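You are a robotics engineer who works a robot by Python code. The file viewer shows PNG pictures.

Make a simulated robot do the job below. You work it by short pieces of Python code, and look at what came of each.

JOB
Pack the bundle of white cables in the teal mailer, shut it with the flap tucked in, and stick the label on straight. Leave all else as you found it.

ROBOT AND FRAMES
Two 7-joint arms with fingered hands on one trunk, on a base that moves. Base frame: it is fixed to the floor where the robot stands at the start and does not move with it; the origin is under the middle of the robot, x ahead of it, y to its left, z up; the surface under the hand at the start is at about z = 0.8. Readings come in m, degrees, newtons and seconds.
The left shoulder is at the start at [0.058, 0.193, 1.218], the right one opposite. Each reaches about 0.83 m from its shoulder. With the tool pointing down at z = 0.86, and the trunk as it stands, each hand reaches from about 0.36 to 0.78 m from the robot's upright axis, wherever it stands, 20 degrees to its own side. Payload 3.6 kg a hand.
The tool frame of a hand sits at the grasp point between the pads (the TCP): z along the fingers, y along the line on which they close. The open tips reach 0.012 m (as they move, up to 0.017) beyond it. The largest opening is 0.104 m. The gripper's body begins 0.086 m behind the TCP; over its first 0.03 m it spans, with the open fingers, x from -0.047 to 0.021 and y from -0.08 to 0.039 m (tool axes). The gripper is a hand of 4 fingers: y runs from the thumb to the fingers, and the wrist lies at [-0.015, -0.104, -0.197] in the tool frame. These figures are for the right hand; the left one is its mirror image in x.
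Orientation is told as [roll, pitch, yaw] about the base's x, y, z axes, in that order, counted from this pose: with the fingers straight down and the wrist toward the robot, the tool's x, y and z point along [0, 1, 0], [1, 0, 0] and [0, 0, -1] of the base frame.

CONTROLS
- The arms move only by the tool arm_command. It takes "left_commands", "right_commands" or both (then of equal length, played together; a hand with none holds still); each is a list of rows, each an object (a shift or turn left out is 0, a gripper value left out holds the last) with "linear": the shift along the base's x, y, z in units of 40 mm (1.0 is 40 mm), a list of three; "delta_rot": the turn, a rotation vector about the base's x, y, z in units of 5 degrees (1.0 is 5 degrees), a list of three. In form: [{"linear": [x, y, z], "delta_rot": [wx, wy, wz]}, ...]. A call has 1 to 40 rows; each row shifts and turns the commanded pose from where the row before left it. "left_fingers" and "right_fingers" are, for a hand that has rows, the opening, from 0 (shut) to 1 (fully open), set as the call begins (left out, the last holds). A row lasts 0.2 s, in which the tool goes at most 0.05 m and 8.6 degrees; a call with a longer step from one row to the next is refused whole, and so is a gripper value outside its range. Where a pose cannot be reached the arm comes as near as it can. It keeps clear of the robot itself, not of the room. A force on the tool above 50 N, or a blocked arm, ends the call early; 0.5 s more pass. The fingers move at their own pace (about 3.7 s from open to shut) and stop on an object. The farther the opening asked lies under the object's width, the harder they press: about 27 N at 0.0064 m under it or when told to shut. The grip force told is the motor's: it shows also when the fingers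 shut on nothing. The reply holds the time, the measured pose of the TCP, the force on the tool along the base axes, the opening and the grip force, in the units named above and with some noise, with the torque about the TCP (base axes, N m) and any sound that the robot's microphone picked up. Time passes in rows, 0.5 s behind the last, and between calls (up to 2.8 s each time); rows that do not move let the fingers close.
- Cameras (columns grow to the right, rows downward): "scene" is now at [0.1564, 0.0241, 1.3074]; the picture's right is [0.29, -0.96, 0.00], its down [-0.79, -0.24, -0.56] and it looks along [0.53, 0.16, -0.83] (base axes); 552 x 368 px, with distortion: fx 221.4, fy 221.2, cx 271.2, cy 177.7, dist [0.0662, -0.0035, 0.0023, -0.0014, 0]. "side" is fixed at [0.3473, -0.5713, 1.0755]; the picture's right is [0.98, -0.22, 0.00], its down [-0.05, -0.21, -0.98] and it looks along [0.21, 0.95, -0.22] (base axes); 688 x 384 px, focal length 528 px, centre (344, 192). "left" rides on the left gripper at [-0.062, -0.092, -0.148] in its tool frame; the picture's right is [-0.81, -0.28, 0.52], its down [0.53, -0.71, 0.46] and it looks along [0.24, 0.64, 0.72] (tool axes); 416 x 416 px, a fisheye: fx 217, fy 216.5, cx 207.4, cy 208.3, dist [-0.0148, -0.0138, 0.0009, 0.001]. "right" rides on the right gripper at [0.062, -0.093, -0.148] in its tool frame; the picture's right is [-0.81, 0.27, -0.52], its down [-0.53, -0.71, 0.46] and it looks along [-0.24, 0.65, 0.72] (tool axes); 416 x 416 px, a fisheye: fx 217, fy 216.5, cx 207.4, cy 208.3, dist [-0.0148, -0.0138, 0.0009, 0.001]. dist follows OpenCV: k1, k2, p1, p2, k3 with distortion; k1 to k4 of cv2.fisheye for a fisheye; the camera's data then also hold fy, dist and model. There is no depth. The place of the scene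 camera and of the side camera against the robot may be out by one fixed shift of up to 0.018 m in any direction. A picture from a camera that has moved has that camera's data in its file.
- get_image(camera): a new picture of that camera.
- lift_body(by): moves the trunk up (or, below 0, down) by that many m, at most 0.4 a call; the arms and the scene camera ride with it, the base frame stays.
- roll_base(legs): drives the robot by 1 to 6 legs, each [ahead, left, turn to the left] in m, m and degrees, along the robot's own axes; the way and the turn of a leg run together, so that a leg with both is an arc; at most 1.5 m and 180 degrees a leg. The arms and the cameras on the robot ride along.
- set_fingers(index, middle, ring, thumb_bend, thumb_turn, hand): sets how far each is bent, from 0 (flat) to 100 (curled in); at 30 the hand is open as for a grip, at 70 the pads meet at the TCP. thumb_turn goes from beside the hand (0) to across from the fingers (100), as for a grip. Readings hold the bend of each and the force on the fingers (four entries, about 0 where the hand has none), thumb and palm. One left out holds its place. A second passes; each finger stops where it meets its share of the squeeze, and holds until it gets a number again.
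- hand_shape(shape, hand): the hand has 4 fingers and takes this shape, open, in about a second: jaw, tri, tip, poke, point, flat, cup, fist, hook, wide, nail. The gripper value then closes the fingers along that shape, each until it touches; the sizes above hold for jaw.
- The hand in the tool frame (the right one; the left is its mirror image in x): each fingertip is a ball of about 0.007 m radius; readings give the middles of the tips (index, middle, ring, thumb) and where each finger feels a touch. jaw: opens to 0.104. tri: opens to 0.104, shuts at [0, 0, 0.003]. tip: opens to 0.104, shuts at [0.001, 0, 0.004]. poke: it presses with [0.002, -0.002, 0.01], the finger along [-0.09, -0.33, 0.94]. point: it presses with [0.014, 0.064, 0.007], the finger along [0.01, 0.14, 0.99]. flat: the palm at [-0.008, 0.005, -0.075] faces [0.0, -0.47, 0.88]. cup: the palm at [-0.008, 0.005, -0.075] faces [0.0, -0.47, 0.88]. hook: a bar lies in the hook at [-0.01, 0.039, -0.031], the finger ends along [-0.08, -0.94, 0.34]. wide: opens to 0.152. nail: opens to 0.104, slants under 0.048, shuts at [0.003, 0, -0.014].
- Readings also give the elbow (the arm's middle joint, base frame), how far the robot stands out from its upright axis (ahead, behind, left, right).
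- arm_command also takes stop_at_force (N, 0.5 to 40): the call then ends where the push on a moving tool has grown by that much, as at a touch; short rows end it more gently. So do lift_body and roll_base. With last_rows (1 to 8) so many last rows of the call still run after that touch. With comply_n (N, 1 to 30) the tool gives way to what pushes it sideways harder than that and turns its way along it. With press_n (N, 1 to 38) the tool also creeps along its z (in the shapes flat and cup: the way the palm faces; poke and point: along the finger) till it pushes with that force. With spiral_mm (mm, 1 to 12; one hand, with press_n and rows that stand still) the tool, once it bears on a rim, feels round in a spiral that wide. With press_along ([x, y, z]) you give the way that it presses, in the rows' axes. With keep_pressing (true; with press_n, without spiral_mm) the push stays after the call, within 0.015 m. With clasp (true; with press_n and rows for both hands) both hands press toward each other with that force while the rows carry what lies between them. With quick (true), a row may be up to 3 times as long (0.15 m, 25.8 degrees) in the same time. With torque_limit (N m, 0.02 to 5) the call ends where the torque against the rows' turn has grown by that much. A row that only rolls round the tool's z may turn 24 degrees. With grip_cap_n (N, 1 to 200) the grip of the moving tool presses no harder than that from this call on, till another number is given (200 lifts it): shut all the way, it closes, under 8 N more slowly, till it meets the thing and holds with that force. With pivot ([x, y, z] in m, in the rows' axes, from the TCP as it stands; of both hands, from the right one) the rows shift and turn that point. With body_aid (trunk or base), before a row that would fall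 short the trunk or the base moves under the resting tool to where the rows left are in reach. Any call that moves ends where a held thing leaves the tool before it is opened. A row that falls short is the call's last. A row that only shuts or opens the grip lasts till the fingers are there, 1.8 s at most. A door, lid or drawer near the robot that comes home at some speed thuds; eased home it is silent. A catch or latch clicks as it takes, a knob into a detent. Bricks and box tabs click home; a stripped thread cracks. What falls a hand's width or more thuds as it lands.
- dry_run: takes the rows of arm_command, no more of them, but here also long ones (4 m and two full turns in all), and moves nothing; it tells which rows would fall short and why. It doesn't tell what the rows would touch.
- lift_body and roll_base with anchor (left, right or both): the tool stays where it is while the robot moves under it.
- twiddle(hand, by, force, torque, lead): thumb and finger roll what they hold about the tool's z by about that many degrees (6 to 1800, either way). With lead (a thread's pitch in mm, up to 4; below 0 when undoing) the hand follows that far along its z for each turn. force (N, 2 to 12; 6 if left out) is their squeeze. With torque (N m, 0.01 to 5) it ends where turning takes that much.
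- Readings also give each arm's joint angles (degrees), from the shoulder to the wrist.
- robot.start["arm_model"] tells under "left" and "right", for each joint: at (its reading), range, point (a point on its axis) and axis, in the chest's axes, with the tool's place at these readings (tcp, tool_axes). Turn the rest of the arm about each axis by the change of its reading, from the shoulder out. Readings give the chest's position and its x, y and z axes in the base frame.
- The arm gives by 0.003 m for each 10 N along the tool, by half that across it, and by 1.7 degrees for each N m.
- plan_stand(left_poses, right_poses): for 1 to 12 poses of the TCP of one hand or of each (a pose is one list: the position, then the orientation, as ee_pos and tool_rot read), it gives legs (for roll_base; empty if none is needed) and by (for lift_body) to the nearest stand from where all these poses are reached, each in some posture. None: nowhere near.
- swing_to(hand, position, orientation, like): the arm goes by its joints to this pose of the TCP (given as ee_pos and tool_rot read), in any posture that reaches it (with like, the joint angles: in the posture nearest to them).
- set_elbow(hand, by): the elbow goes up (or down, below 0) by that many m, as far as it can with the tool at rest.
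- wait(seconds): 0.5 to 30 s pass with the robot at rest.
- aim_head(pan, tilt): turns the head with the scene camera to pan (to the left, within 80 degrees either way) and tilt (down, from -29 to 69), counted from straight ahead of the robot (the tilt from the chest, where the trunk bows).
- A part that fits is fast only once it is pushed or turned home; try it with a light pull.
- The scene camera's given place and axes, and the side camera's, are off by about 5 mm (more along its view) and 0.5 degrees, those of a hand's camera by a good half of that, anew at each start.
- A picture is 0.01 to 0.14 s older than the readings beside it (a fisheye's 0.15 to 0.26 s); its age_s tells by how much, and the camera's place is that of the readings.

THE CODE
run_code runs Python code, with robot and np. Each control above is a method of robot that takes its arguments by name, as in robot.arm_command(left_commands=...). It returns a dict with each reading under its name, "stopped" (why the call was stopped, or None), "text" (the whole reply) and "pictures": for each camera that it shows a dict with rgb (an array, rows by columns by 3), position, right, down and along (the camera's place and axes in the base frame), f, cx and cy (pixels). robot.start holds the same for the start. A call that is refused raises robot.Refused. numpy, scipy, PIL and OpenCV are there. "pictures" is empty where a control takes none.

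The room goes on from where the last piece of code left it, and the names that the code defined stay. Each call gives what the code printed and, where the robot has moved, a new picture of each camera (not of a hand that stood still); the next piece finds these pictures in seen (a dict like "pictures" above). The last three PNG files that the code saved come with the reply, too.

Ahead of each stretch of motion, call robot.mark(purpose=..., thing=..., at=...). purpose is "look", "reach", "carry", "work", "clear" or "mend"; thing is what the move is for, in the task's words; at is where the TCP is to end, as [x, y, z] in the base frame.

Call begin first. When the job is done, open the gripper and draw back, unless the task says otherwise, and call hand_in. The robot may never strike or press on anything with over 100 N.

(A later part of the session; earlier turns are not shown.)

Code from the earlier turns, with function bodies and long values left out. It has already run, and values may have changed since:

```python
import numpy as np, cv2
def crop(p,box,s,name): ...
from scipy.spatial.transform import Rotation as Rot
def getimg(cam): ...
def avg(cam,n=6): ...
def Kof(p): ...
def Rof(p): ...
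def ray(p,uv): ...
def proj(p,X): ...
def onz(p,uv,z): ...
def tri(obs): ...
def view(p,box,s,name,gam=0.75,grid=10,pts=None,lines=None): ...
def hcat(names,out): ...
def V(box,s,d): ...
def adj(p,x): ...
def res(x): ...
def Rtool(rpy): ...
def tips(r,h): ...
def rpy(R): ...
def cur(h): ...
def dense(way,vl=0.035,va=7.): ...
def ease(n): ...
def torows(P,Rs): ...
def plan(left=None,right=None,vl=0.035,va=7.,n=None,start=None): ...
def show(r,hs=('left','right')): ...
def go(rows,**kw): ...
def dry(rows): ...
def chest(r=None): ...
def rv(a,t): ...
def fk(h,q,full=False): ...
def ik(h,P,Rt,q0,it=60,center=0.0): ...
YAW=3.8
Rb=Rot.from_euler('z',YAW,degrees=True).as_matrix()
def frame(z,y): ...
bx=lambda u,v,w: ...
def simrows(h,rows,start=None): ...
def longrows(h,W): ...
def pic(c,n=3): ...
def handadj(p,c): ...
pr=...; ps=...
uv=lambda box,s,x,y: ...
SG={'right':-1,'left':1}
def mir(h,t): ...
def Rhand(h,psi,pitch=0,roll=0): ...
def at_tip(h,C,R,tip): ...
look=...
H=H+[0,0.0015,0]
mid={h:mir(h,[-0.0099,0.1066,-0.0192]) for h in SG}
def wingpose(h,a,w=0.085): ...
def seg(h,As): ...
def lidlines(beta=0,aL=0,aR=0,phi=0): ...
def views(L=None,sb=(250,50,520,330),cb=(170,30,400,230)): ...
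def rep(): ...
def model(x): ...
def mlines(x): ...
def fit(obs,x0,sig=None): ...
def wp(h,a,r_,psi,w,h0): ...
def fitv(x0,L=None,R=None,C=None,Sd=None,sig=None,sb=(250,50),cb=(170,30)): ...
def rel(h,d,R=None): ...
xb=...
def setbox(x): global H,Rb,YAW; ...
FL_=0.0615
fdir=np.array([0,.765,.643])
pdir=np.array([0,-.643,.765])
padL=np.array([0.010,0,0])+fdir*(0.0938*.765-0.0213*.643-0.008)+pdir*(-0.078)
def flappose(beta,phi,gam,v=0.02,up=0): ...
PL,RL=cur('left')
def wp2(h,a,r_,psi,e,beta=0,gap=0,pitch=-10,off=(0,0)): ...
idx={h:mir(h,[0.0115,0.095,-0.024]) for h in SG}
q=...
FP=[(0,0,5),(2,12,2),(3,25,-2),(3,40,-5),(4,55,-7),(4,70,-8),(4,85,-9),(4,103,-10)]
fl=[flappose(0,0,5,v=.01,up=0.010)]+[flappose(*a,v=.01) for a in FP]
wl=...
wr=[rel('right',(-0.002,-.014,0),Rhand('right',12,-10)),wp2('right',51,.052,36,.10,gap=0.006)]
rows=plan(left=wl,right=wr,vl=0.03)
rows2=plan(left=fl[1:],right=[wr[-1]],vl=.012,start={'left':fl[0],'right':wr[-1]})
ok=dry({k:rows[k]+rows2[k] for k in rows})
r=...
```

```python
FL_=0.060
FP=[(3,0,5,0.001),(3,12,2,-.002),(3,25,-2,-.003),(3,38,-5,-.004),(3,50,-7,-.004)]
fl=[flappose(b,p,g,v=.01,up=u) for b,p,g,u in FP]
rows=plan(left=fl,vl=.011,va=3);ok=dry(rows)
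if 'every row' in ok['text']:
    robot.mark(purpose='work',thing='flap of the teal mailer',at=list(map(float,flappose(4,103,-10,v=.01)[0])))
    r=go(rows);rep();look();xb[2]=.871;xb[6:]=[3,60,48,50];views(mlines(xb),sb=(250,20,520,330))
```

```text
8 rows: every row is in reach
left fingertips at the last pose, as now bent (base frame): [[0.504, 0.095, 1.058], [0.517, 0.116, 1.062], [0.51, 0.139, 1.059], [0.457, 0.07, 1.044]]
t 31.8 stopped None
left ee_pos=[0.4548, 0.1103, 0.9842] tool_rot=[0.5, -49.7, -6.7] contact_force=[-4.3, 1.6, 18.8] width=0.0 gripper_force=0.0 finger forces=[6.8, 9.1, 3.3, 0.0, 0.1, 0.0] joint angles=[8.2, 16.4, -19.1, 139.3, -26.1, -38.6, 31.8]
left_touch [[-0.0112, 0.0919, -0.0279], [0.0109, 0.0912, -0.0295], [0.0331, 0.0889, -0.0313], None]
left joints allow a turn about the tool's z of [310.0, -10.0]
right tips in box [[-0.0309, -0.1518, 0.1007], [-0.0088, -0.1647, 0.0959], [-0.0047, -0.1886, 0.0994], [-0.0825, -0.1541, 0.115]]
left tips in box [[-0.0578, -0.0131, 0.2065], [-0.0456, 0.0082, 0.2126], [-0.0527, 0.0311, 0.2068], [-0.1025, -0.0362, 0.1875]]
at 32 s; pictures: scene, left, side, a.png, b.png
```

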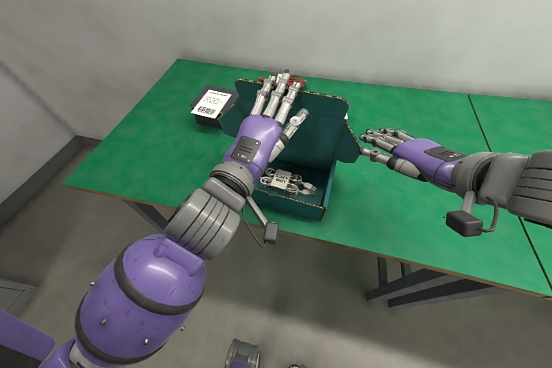

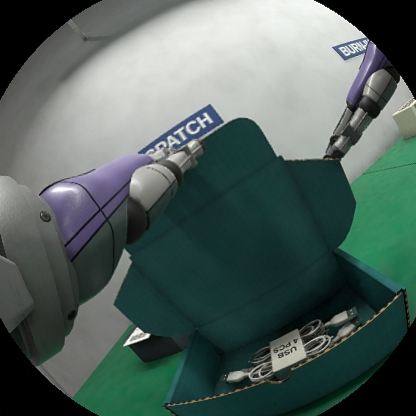

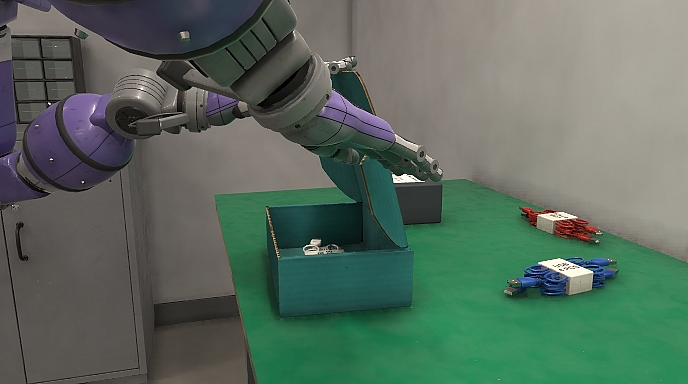

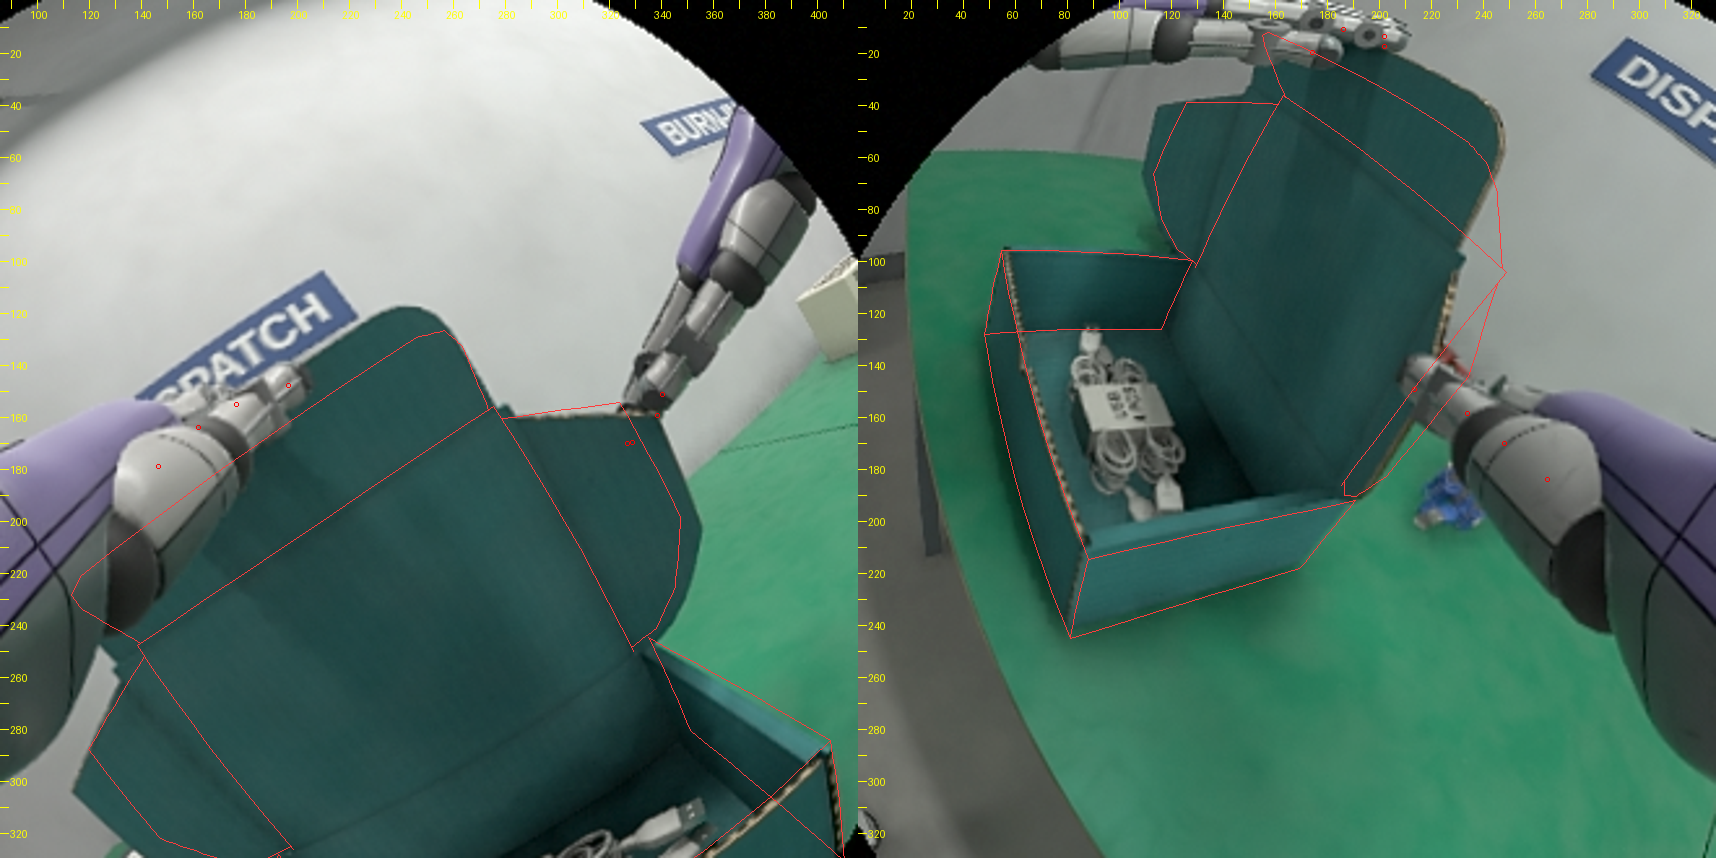

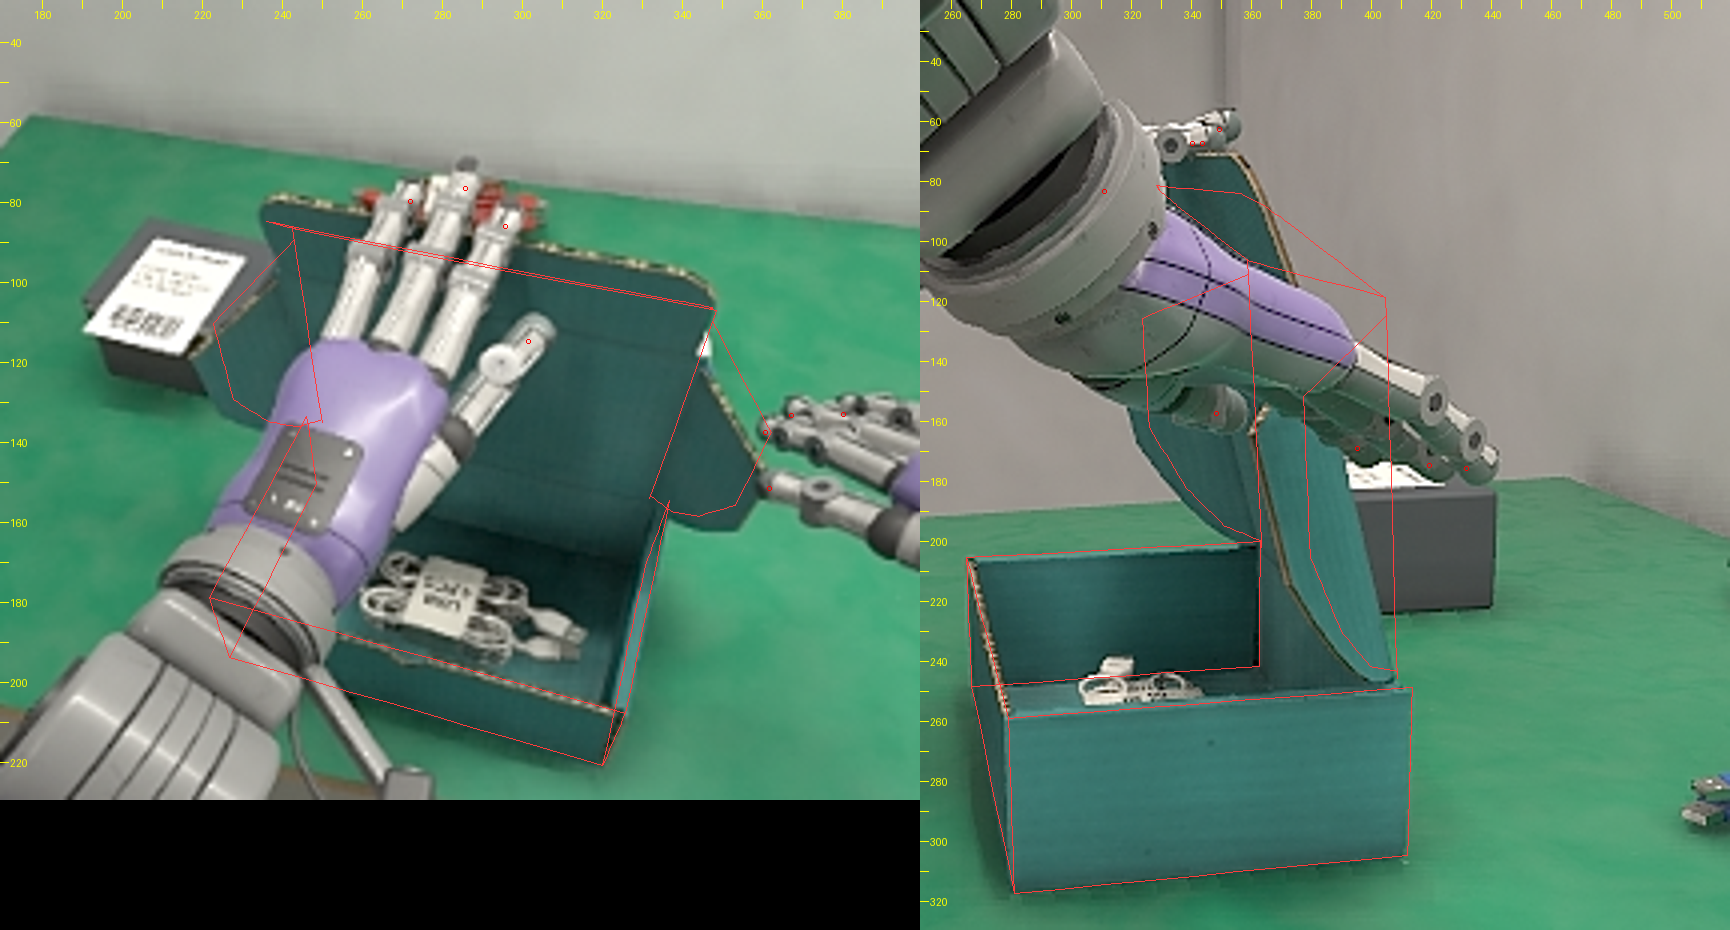

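```python
import inspect
_model=model
def model(x):
    K=_model(x)
    for nm in('TL','TR'):
        base=K[nm+'0']; R=Rot.from_euler('xyz',x[3:6],degrees=True).as_matrix(); a=np.radians(x[6]+x[9]); g=R@[-np.sin(a),0,np.cos(a)]; s=1 if nm=='TL' else -1
        for sfx,(dv,r_) in zip('123',((.002,.042),(.007,.055),(.02,.060))): K[nm+sfx]=base+r_*g-s*dv*R[:,1]
    return K
xb=fitv(np.r_[xb[:6],16,60,48,6],L={'LTR':(506,404),'WR':(655,414),'WR2':(703,530),'WL':(73,789),'LTL':(113,668),'TR3-TL3':(340,338),'TR0-TR1':(475,372)},
R={'FRT':(1089,548),'FLT':(1003,247),'LTR':(1467,258),'WL':(1157,106),'WL2':(1142,175),'TR3-TL3':(1440,70),'TR0-TR1':(1490,183)},
C={'FRB':(599,767),'FRT':(624,717),'TR3-TL3':(640,262),'TR3-TL3-2':(310,198),'WL':(191,355)},
Sd={'FLT':(965,559),'FRT':(1008,718),'FRB':(1014,889),'BRT':(1411,687),'BRB':(1407,852),'WR':(1251,433),'WR2':(1286,583),'TR0-TR1':(1296,282),'TR0-TR1-2':(1262,198),'TR3-TL3':(1215,154)},sig=[.02,.02,.001,.3,.3,10,40,40,40,40],sb=(250,20))
view(ps,(320,50,420,260),5,'t1.png',lines=None);view(pr,(140,0,270,130),7,'t2.png');hcat(['t1.png','t2.png'],'c.png')
views(mlines(xb),sb=(250,20,520,330))
print(r['left_fingertips'],r['left_ft_torque'],[(cur('left')[0]+cur('left')[1]@t-H)@Rb for t in r['left_touch'][:3]])
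print((fl[-1][0]-H)@Rb,(cur('left')[0]-H)@Rb)
```

```text
fit [ 0.554   0.108   0.872  -0.083  -0.2991 -0.7414 14.3441 47.8716 43.1784
  5.9354] rms 1.0411876002970977
[[-0.0111, 0.0989, -0.0278], [0.0114, 0.1099, -0.024], [0.0334, 0.0993, -0.0273], [-0.0387, 0.0572, -0.0477]] [-0.11, -1.04, 0.04] [array([-0.0624, -0.0127,  0.2013]), array([-0.0618,  0.0094,  0.2019]), array([-0.0624,  0.0318,  0.2014])]
[-0.0967  0.0035  0.0985] [-0.0992  0.0028  0.1132]
at 32 s; pictures: c.png, a.png, b.png
```

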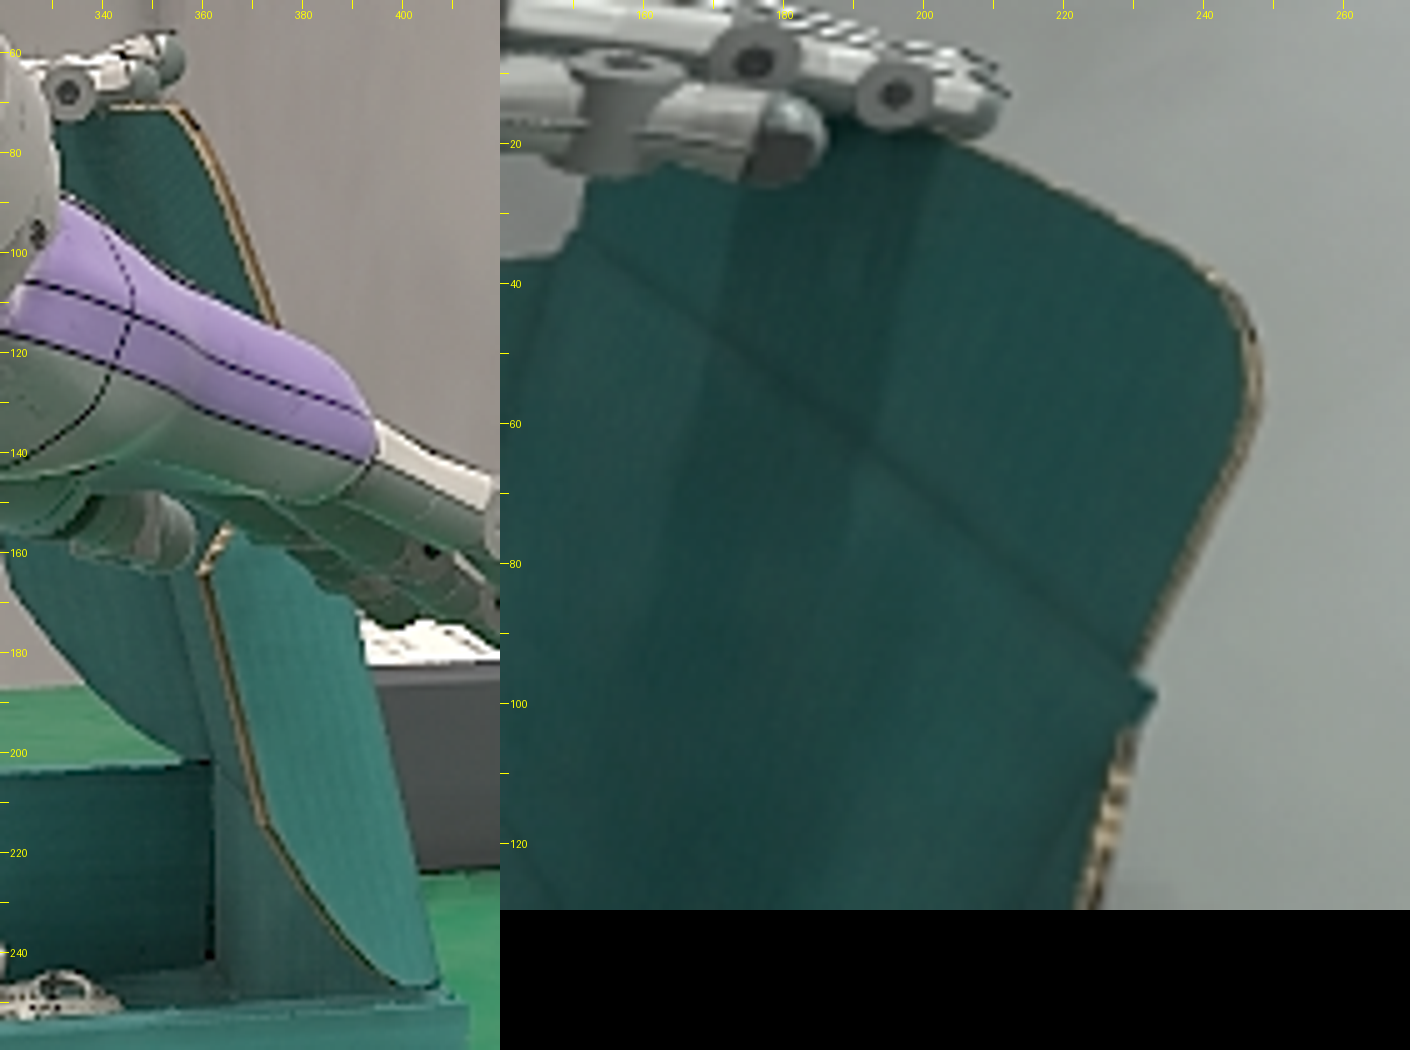

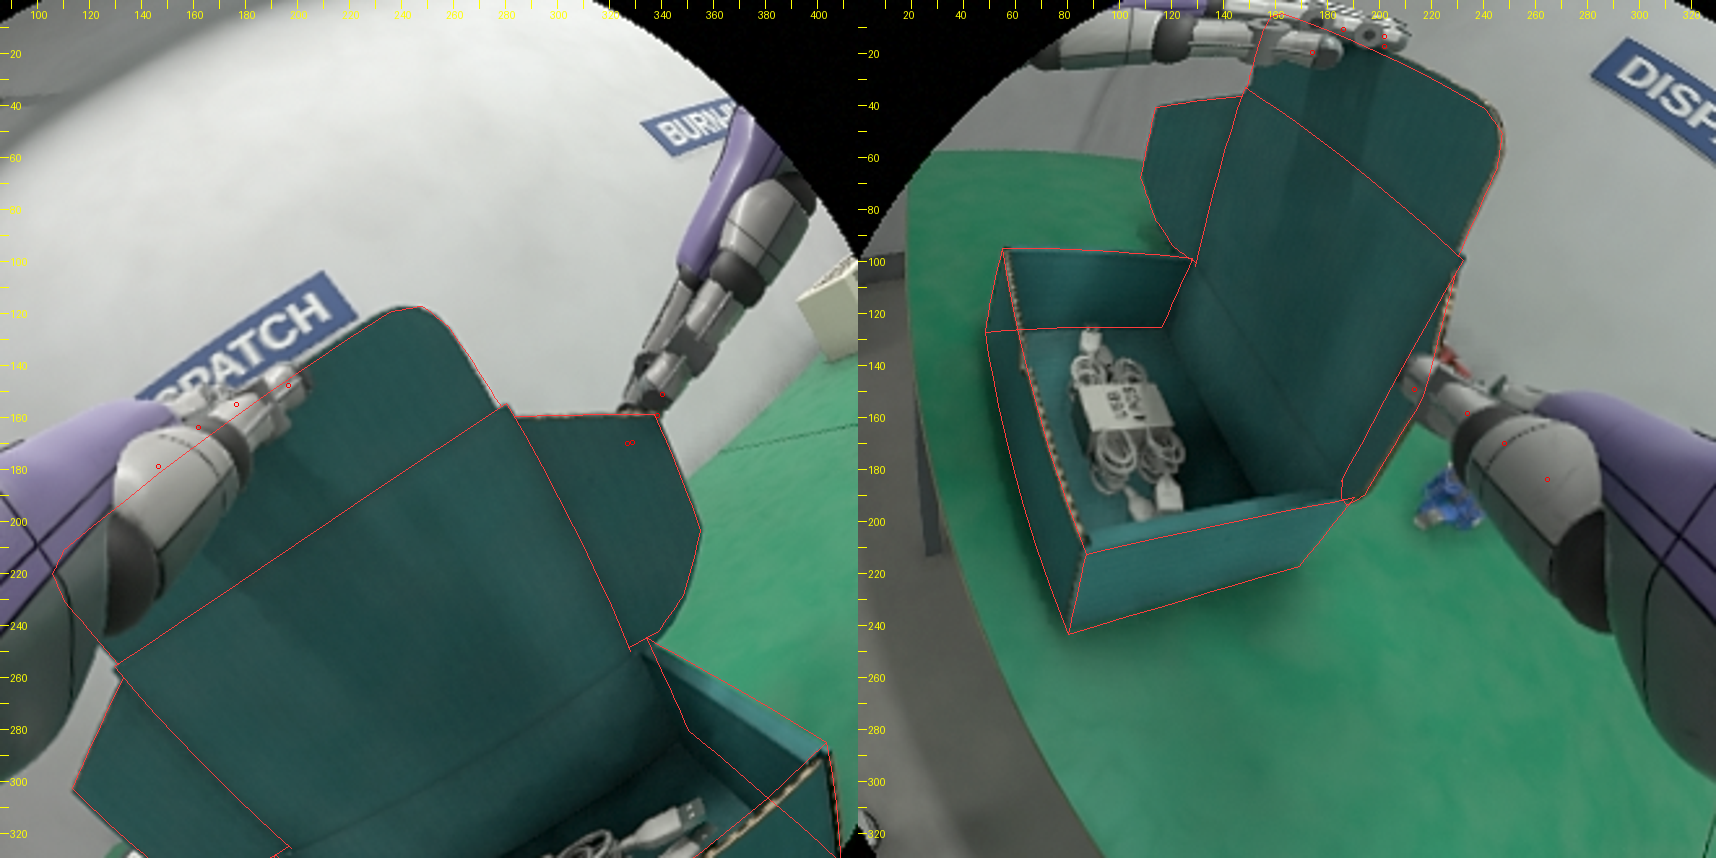

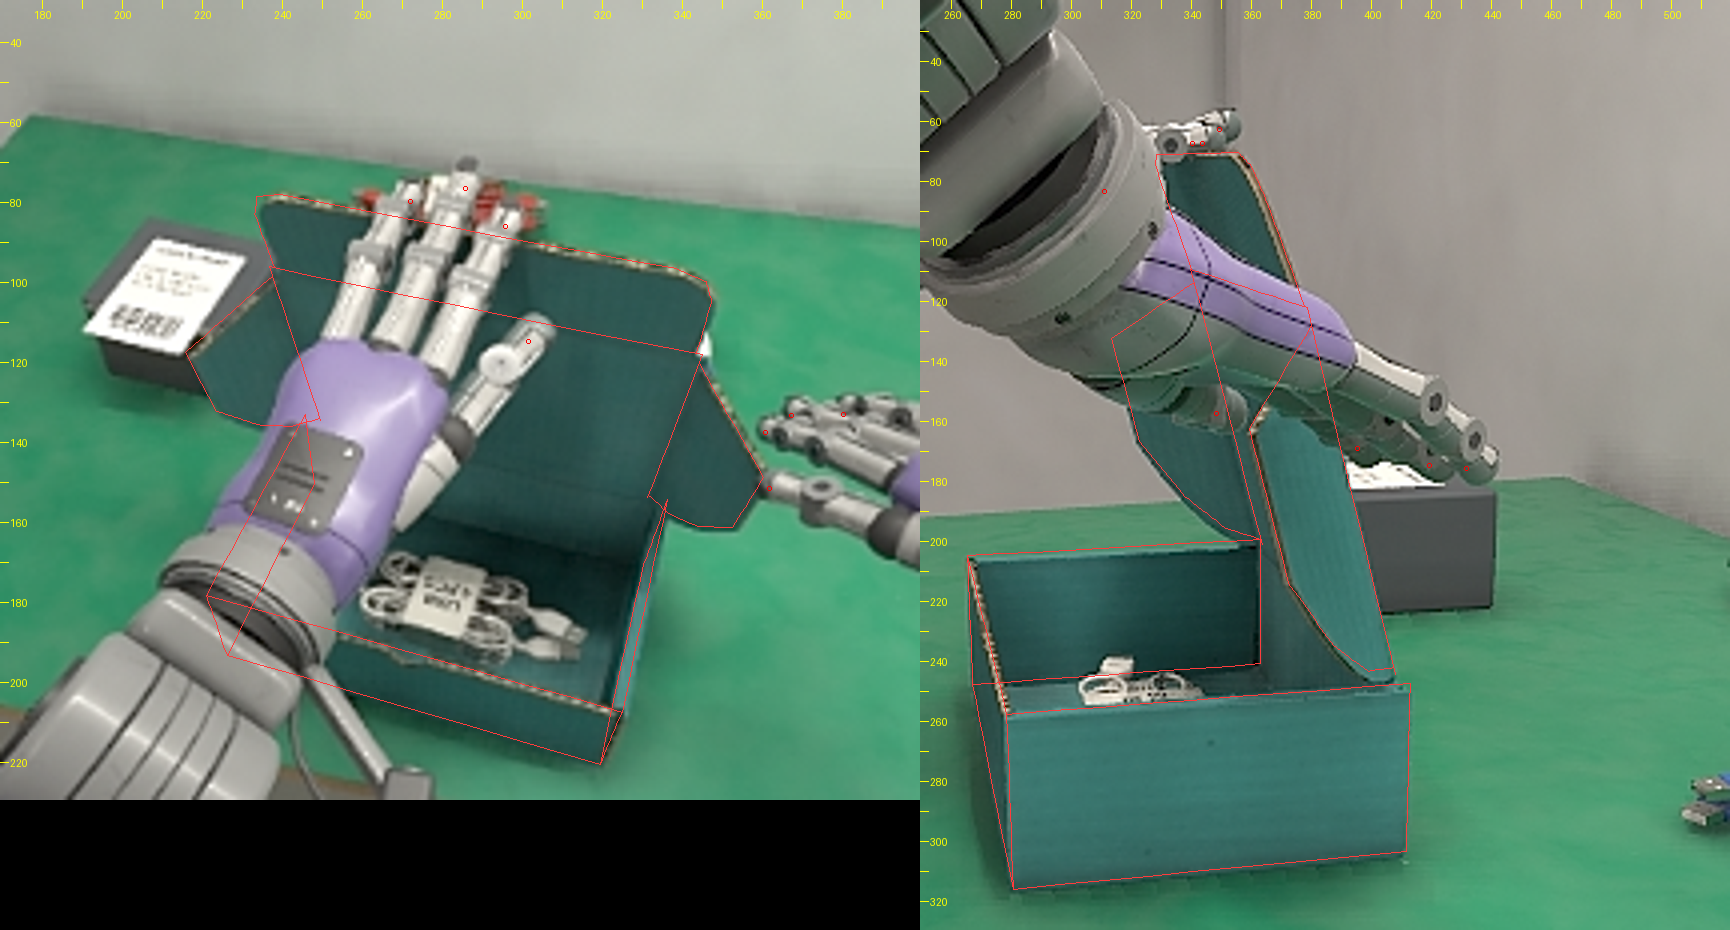

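```python
def lin(d,n,rot=(0,0,0)): return [{'linear':list(map(float,np.array(d)/n/0.04)),'delta_rot':list(map(float,np.array(rot)/n/5))}]*n
r=go({'left_commands':lin(Rb@[0.002,0,-0.011],3)},stop_at_force=14);rep();look();views(mlines(xb),sb=(250,20,520,330))
```

```text
t 33.0 stopped None
left ee_pos=[0.4588, 0.1109, 0.9641] tool_rot=[0.4, -48.2, -6.3] contact_force=[-1.7, 0.0, 3.8] width=0.0957 gripper_force=0.2 finger forces=[3.0, 0.0, 1.8, 0.1, 0.1, 0.0] joint angles=[7.4, 15.8, -18.8, 136.7, -26.5, -36.9, 32.4]
left_touch [[-0.0124, 0.0831, -0.0199], None, [0.032, 0.0808, -0.0224], None]
right_touch [[0.0183, 0.0907, -0.0315], None, None, None]
left joints allow a turn about the tool's z of [310.0, -10.0]
right tips in box [[-0.0299, -0.1519, 0.1024], [-0.0079, -0.1648, 0.0976], [-0.0037, -0.1887, 0.101], [-0.0816, -0.1542, 0.1169]]
left tips in box [[-0.0495, -0.0142, 0.1734], [-0.038, 0.0073, 0.1813], [-0.0443, 0.0301, 0.1757], [-0.0959, -0.0379, 0.1667]]
at 33 s; pictures: scene, left, side, a.png, b.png
```

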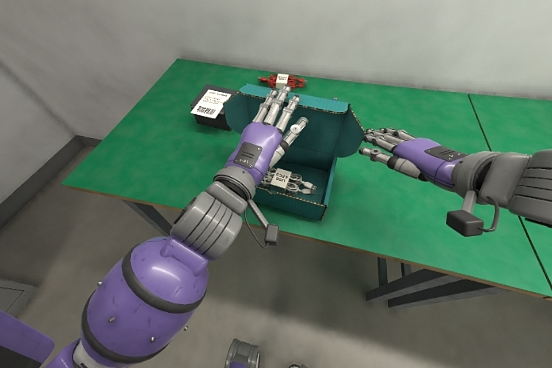

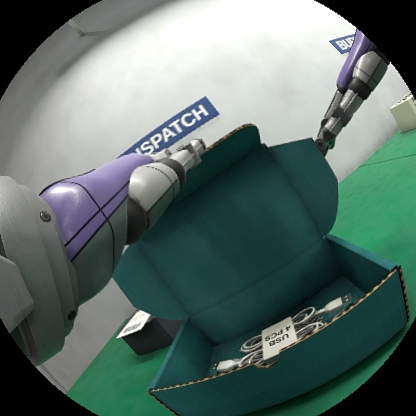

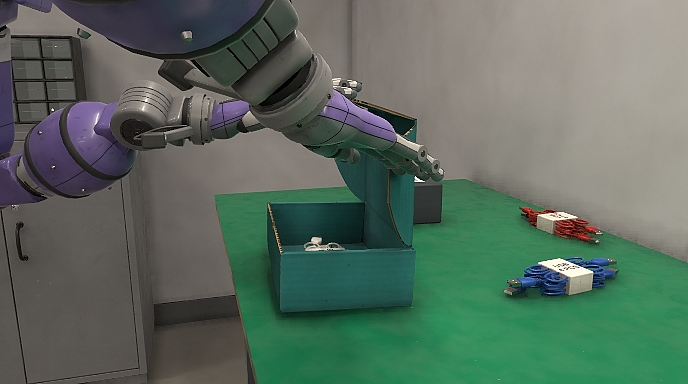

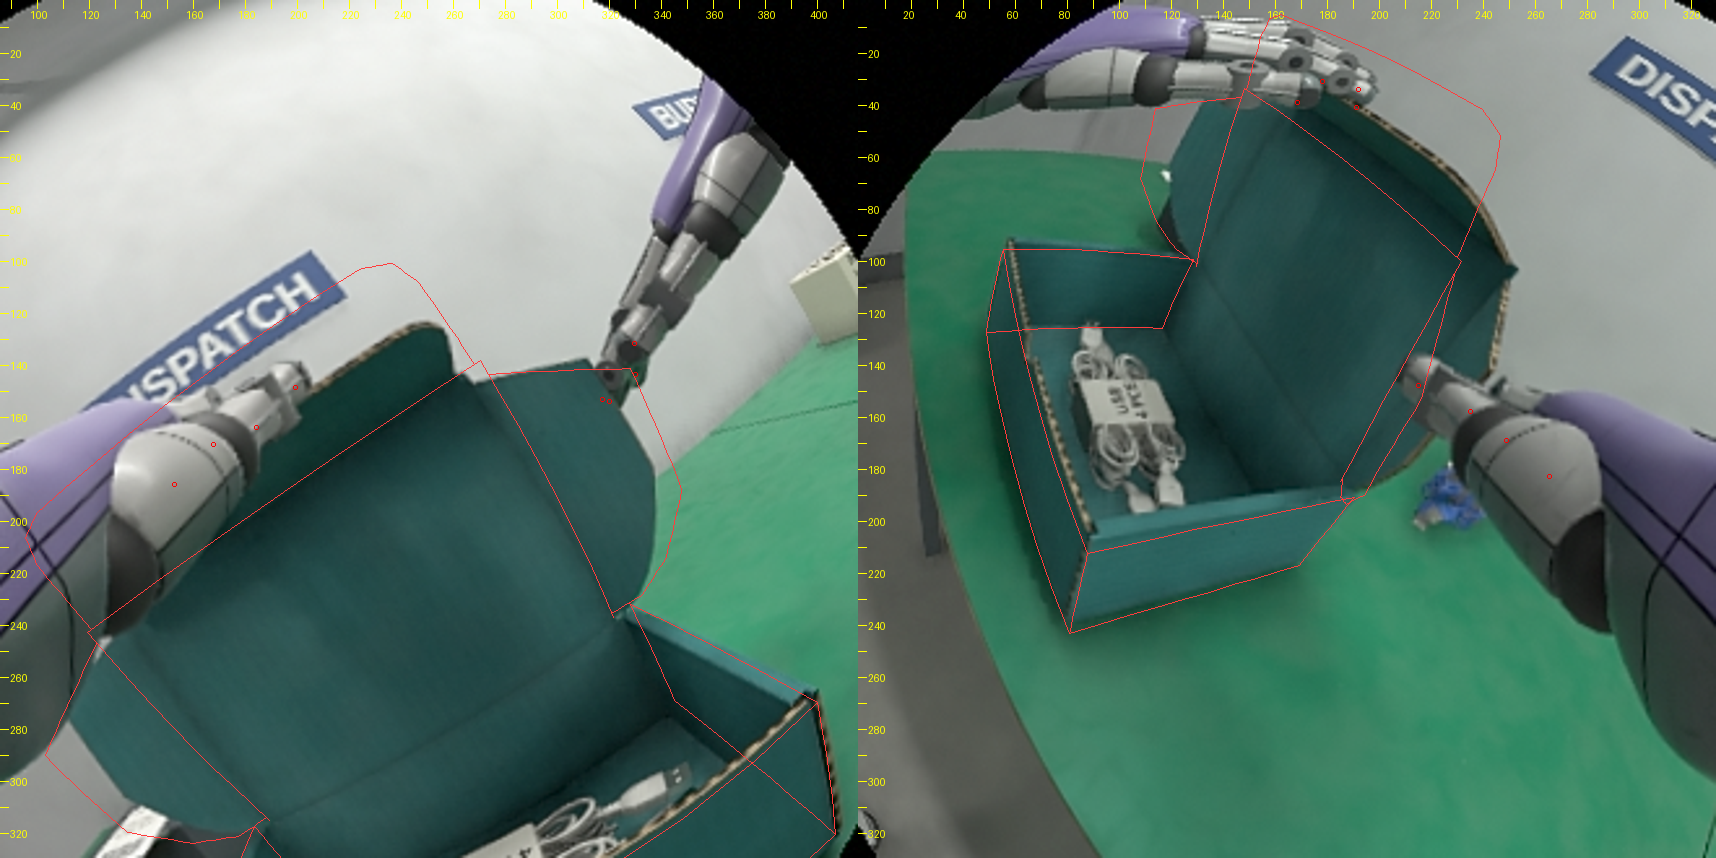

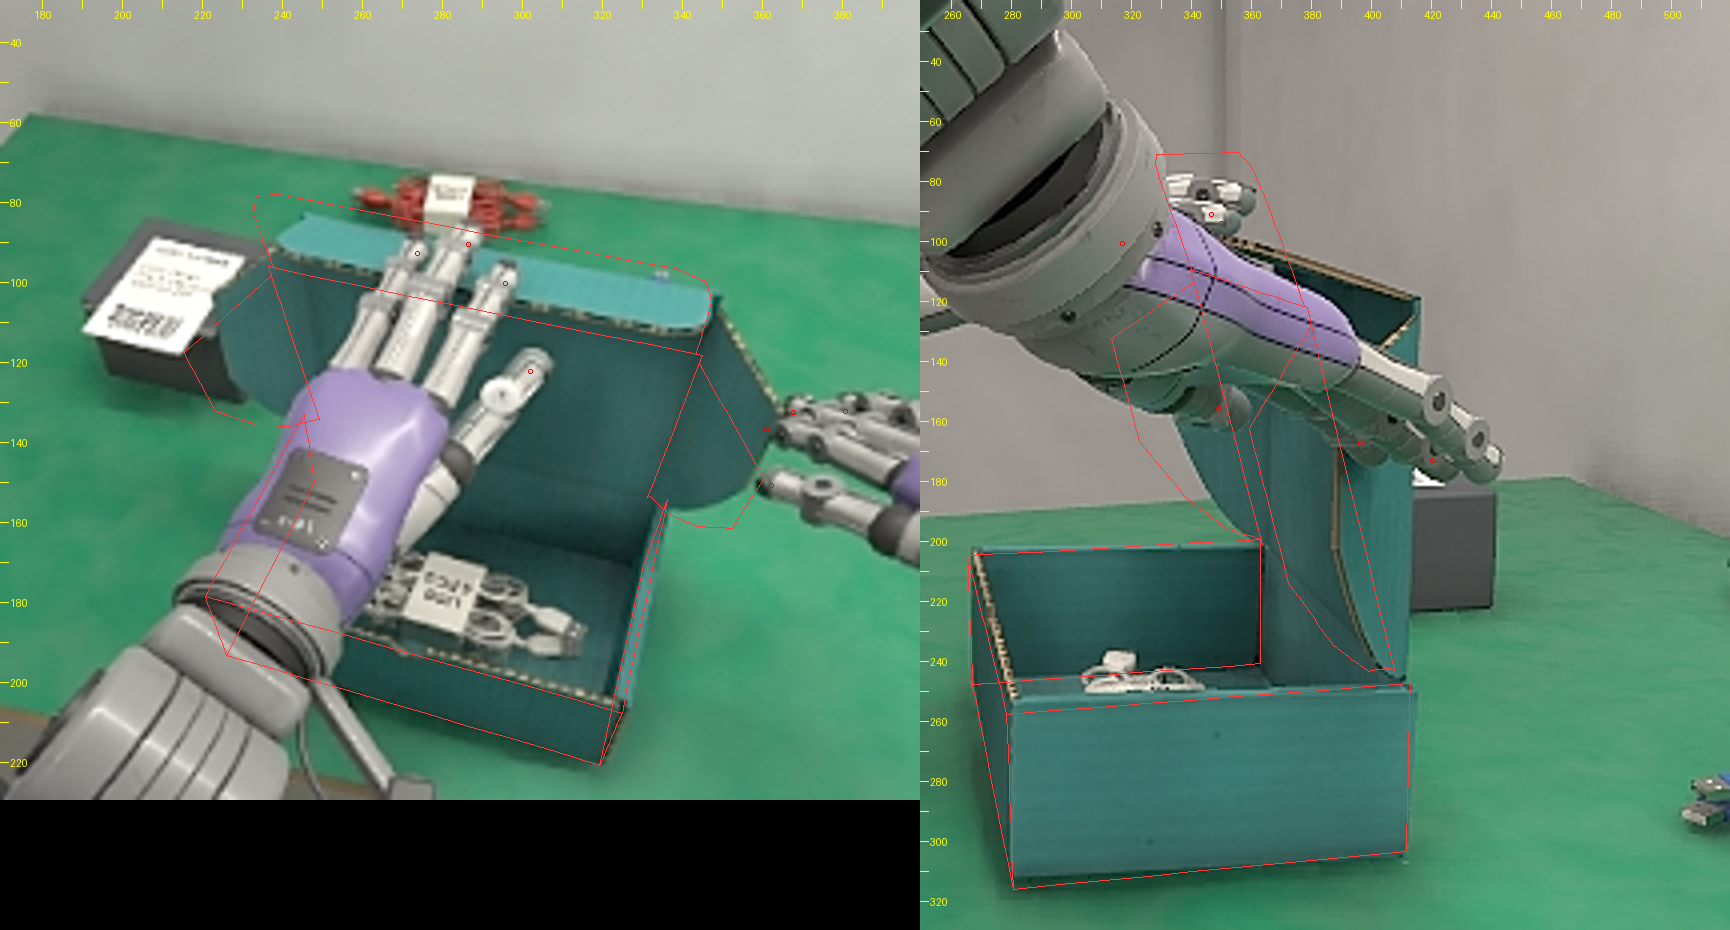

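```python
r=go(plan(left=[rel('left',(-.013,0,-.011)),rel('left',(-.019,0,-.028)),rel('left',(-.019,0,-.046))],vl=.013));rep();look()
xb[6:]=[6,48,43,112];views(mlines(xb),sb=(250,20,520,330))
```

```text
t 34.9 stopped None
left ee_pos=[0.441, 0.1097, 0.9171] tool_rot=[0.0, -47.7, -6.2] contact_force=[-1.3, -0.1, 3.6] width=0.0957 gripper_force=0.1 finger forces=[0.7, 1.2, 1.2, 0.0, 0.0, 0.0] joint angles=[-0.3, 11.8, -16.4, 131.3, -32.7, -25.0, 35.3]
left_touch [[-0.0106, 0.0927, -0.0192], [0.0109, 0.1038, -0.015], [0.0323, 0.0954, -0.0197], None]
left joints allow a turn about the tool's z of [300.0, -10.0]
right tips in box [[-0.03, -0.1516, 0.1023], [-0.0079, -0.1645, 0.0974], [-0.0037, -0.1884, 0.1008], [-0.0816, -0.154, 0.1167]]
left tips in box [[-0.0686, -0.014, 0.1332], [-0.0556, 0.007, 0.1394], [-0.0613, 0.0292, 0.1355], [-0.1131, -0.039, 0.1199]]
at 35 s; pictures: scene, left, side, a.png, b.png
```

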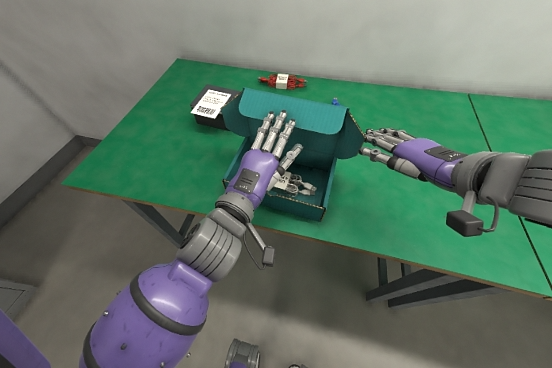

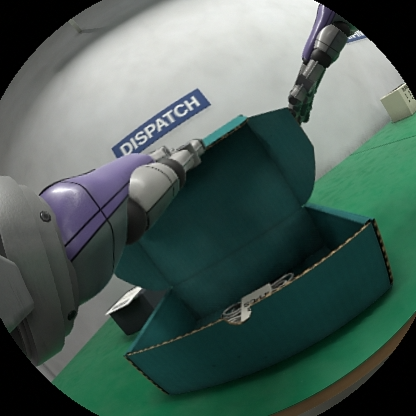

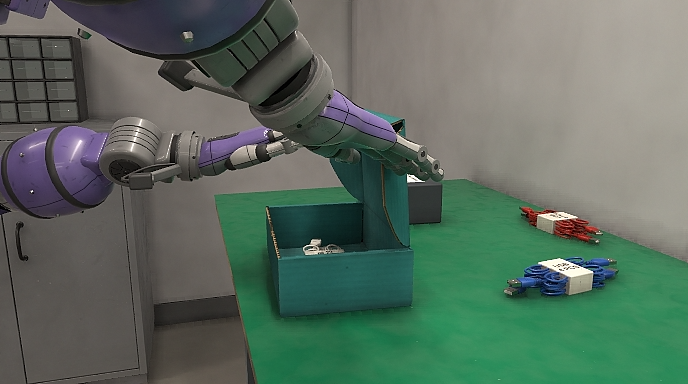

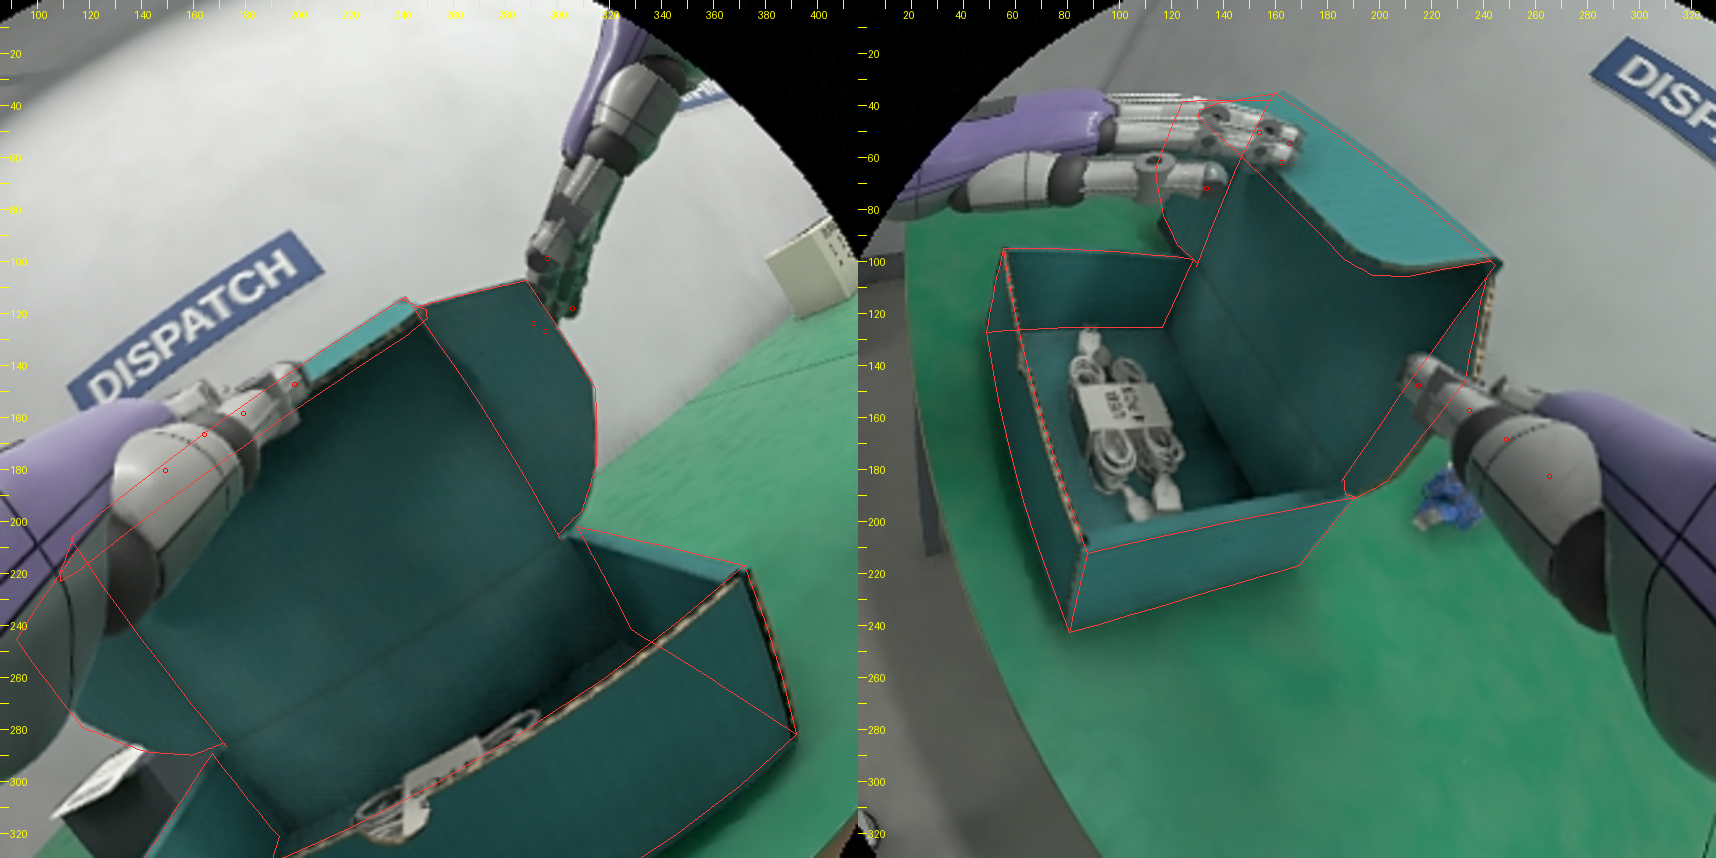

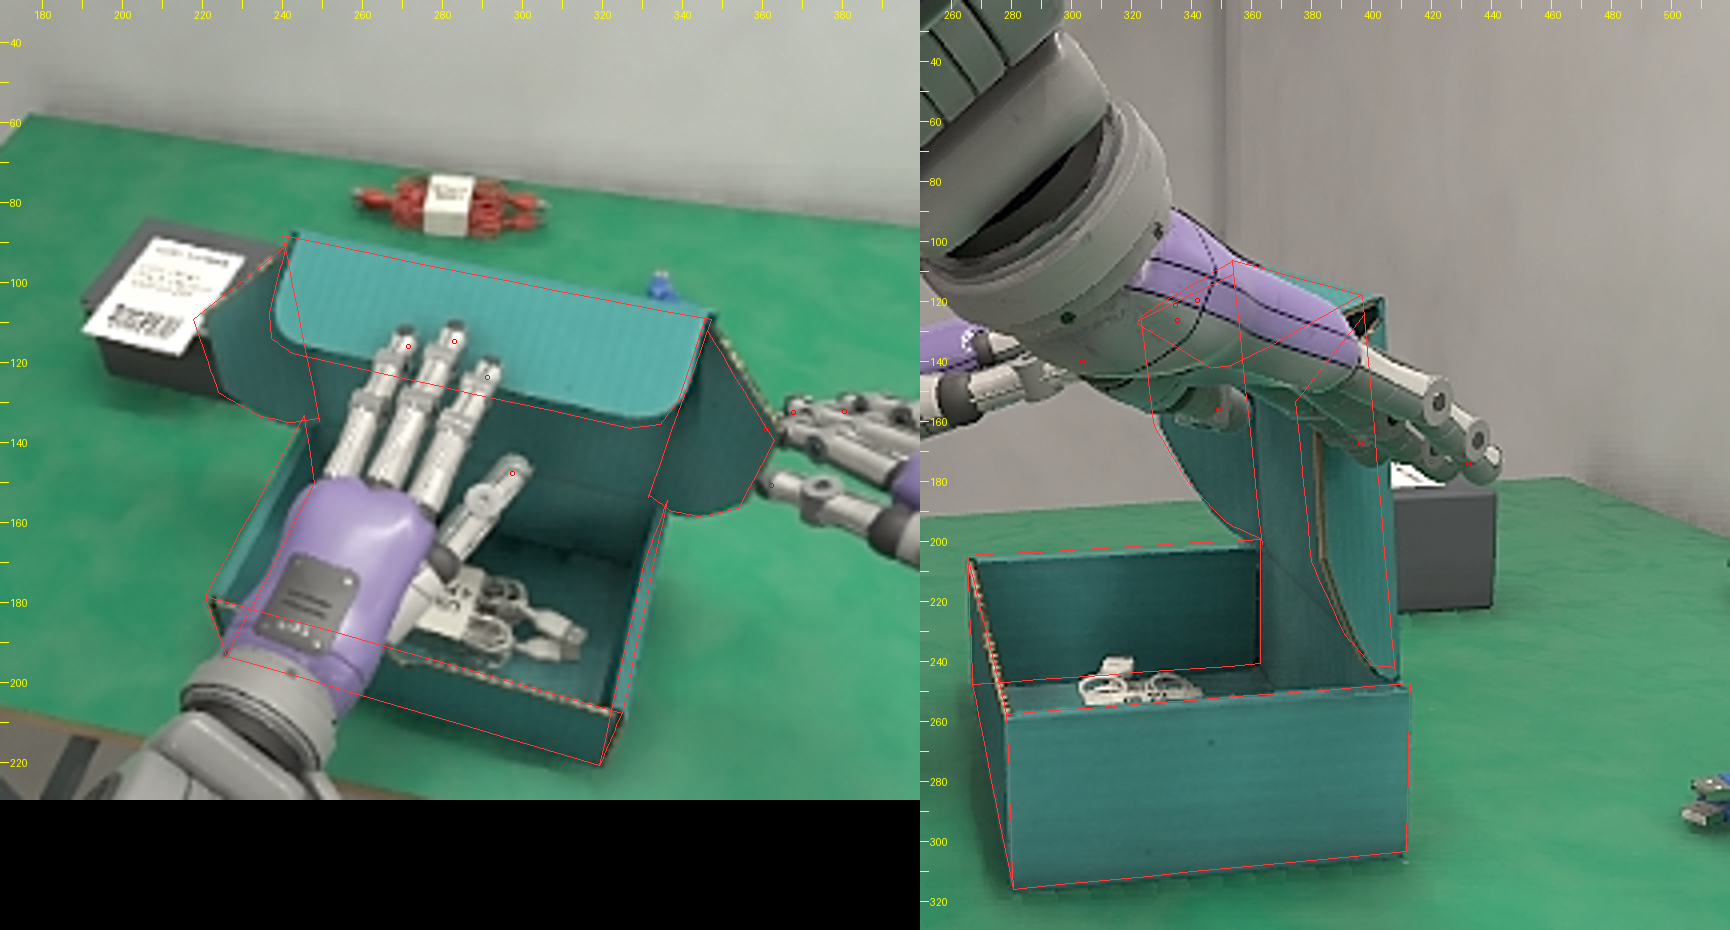

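```python
setbox(xb)
tgt=wp2('left',48,.047,38,.108,beta=4,gap=0.005)
wl=[rel('left',(-.006,0,.026)),rel('left',(-.03,.012,.045),Rhand('left',8,-44)),at_tip('left',(-0.095,0.13,0.14),Rhand('left',31,-16),idx['left']),at_tip('left',(-0.06,0.17,0.115),Rhand('left',37,-11),idx['left']),tgt]
rows=plan(left=wl,vl=.026);ok=dry(rows)
for P,R in simrows('left',rows): print((P+R@idx['left']-H)@Rb,(P+R@mid['left']-H)@Rb,(P+R@[.033,.0985,-.025]-H)@Rb)
if 'every row' in ok['text']:
    robot.mark(purpose='reach',thing='side wings of the teal mailer',at=list(map(float,tgt[0])))
    r=go(rows);rep();look();xb[6:]=[4,48,43,62];views(mlines(xb),sb=(250,20,520,330))
```

```text
15 rows: left hand would fall short: row 4, 5, 6, 7, 8, 9 (row 4: joint 4 at its end (1 is at the shoulder); short by 0.016 m and 5.0 degrees; another posture of the arm reaches the last pose; with body_aid the robot looks for a place from which the rows are in reach)
left fingertips at the last pose, as now bent (base frame): [[0.523, 0.261, 0.976], [0.547, 0.271, 0.972], [0.552, 0.294, 0.976], [0.472, 0.265, 0.989]]
[-0.0692 -0.0156  0.1433] [-0.0559  0.0046  0.1487] [-0.0634  0.0286  0.1466]
[-0.075  -0.0157  0.1603] [-0.0615  0.0045  0.1656] [-0.0689  0.0285  0.1636]
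[-0.0919 -0.0086  0.174 ] [-0.0775  0.011   0.1788] [-0.0842  0.0352  0.1772]
[-0.094   0.0016  0.1714] [-0.0784  0.0204  0.1756] [-0.0839  0.0449  0.1749]
[-0.0944  0.0173  0.1672] [-0.0775  0.0352  0.1707] [-0.0817  0.06    0.1709]
[-0.0947  0.0376  0.1626] [-0.0766  0.0544  0.1654] [-0.0794  0.0794  0.1664]
[-0.0949  0.0606  0.1577] [-0.0757  0.0763  0.1596] [-0.077   0.1013  0.1614]
[-0.0949  0.0842  0.1525] [-0.0749  0.0988  0.1535] [-0.0746  0.1238  0.1559]
[-0.095   0.1066  0.1471] [-0.0741  0.12    0.1471] [-0.0722  0.1449  0.1499]
[-0.095   0.1259  0.1414] [-0.0734  0.1381  0.1403] [-0.07    0.1628  0.1436]
[-0.0909  0.145   0.1353] [-0.0688  0.1562  0.1336] [-0.0642  0.1807  0.1372]
[-0.0754  0.1642  0.1244] [-0.053   0.1746  0.1223] [-0.0473  0.1988  0.1262]
[-0.0578  0.1697  0.1141] [-0.0351  0.1793  0.1116] [-0.0284  0.2032  0.1157]
[-0.0422  0.1603  0.1086] [-0.0195  0.1697  0.1059] [-0.0125  0.1935  0.1102]
[-0.0337  0.1516  0.1059] [-0.0109  0.1609  0.1032] [-0.0037  0.1847  0.1075]
at 35 s; pictures: scene, side
```

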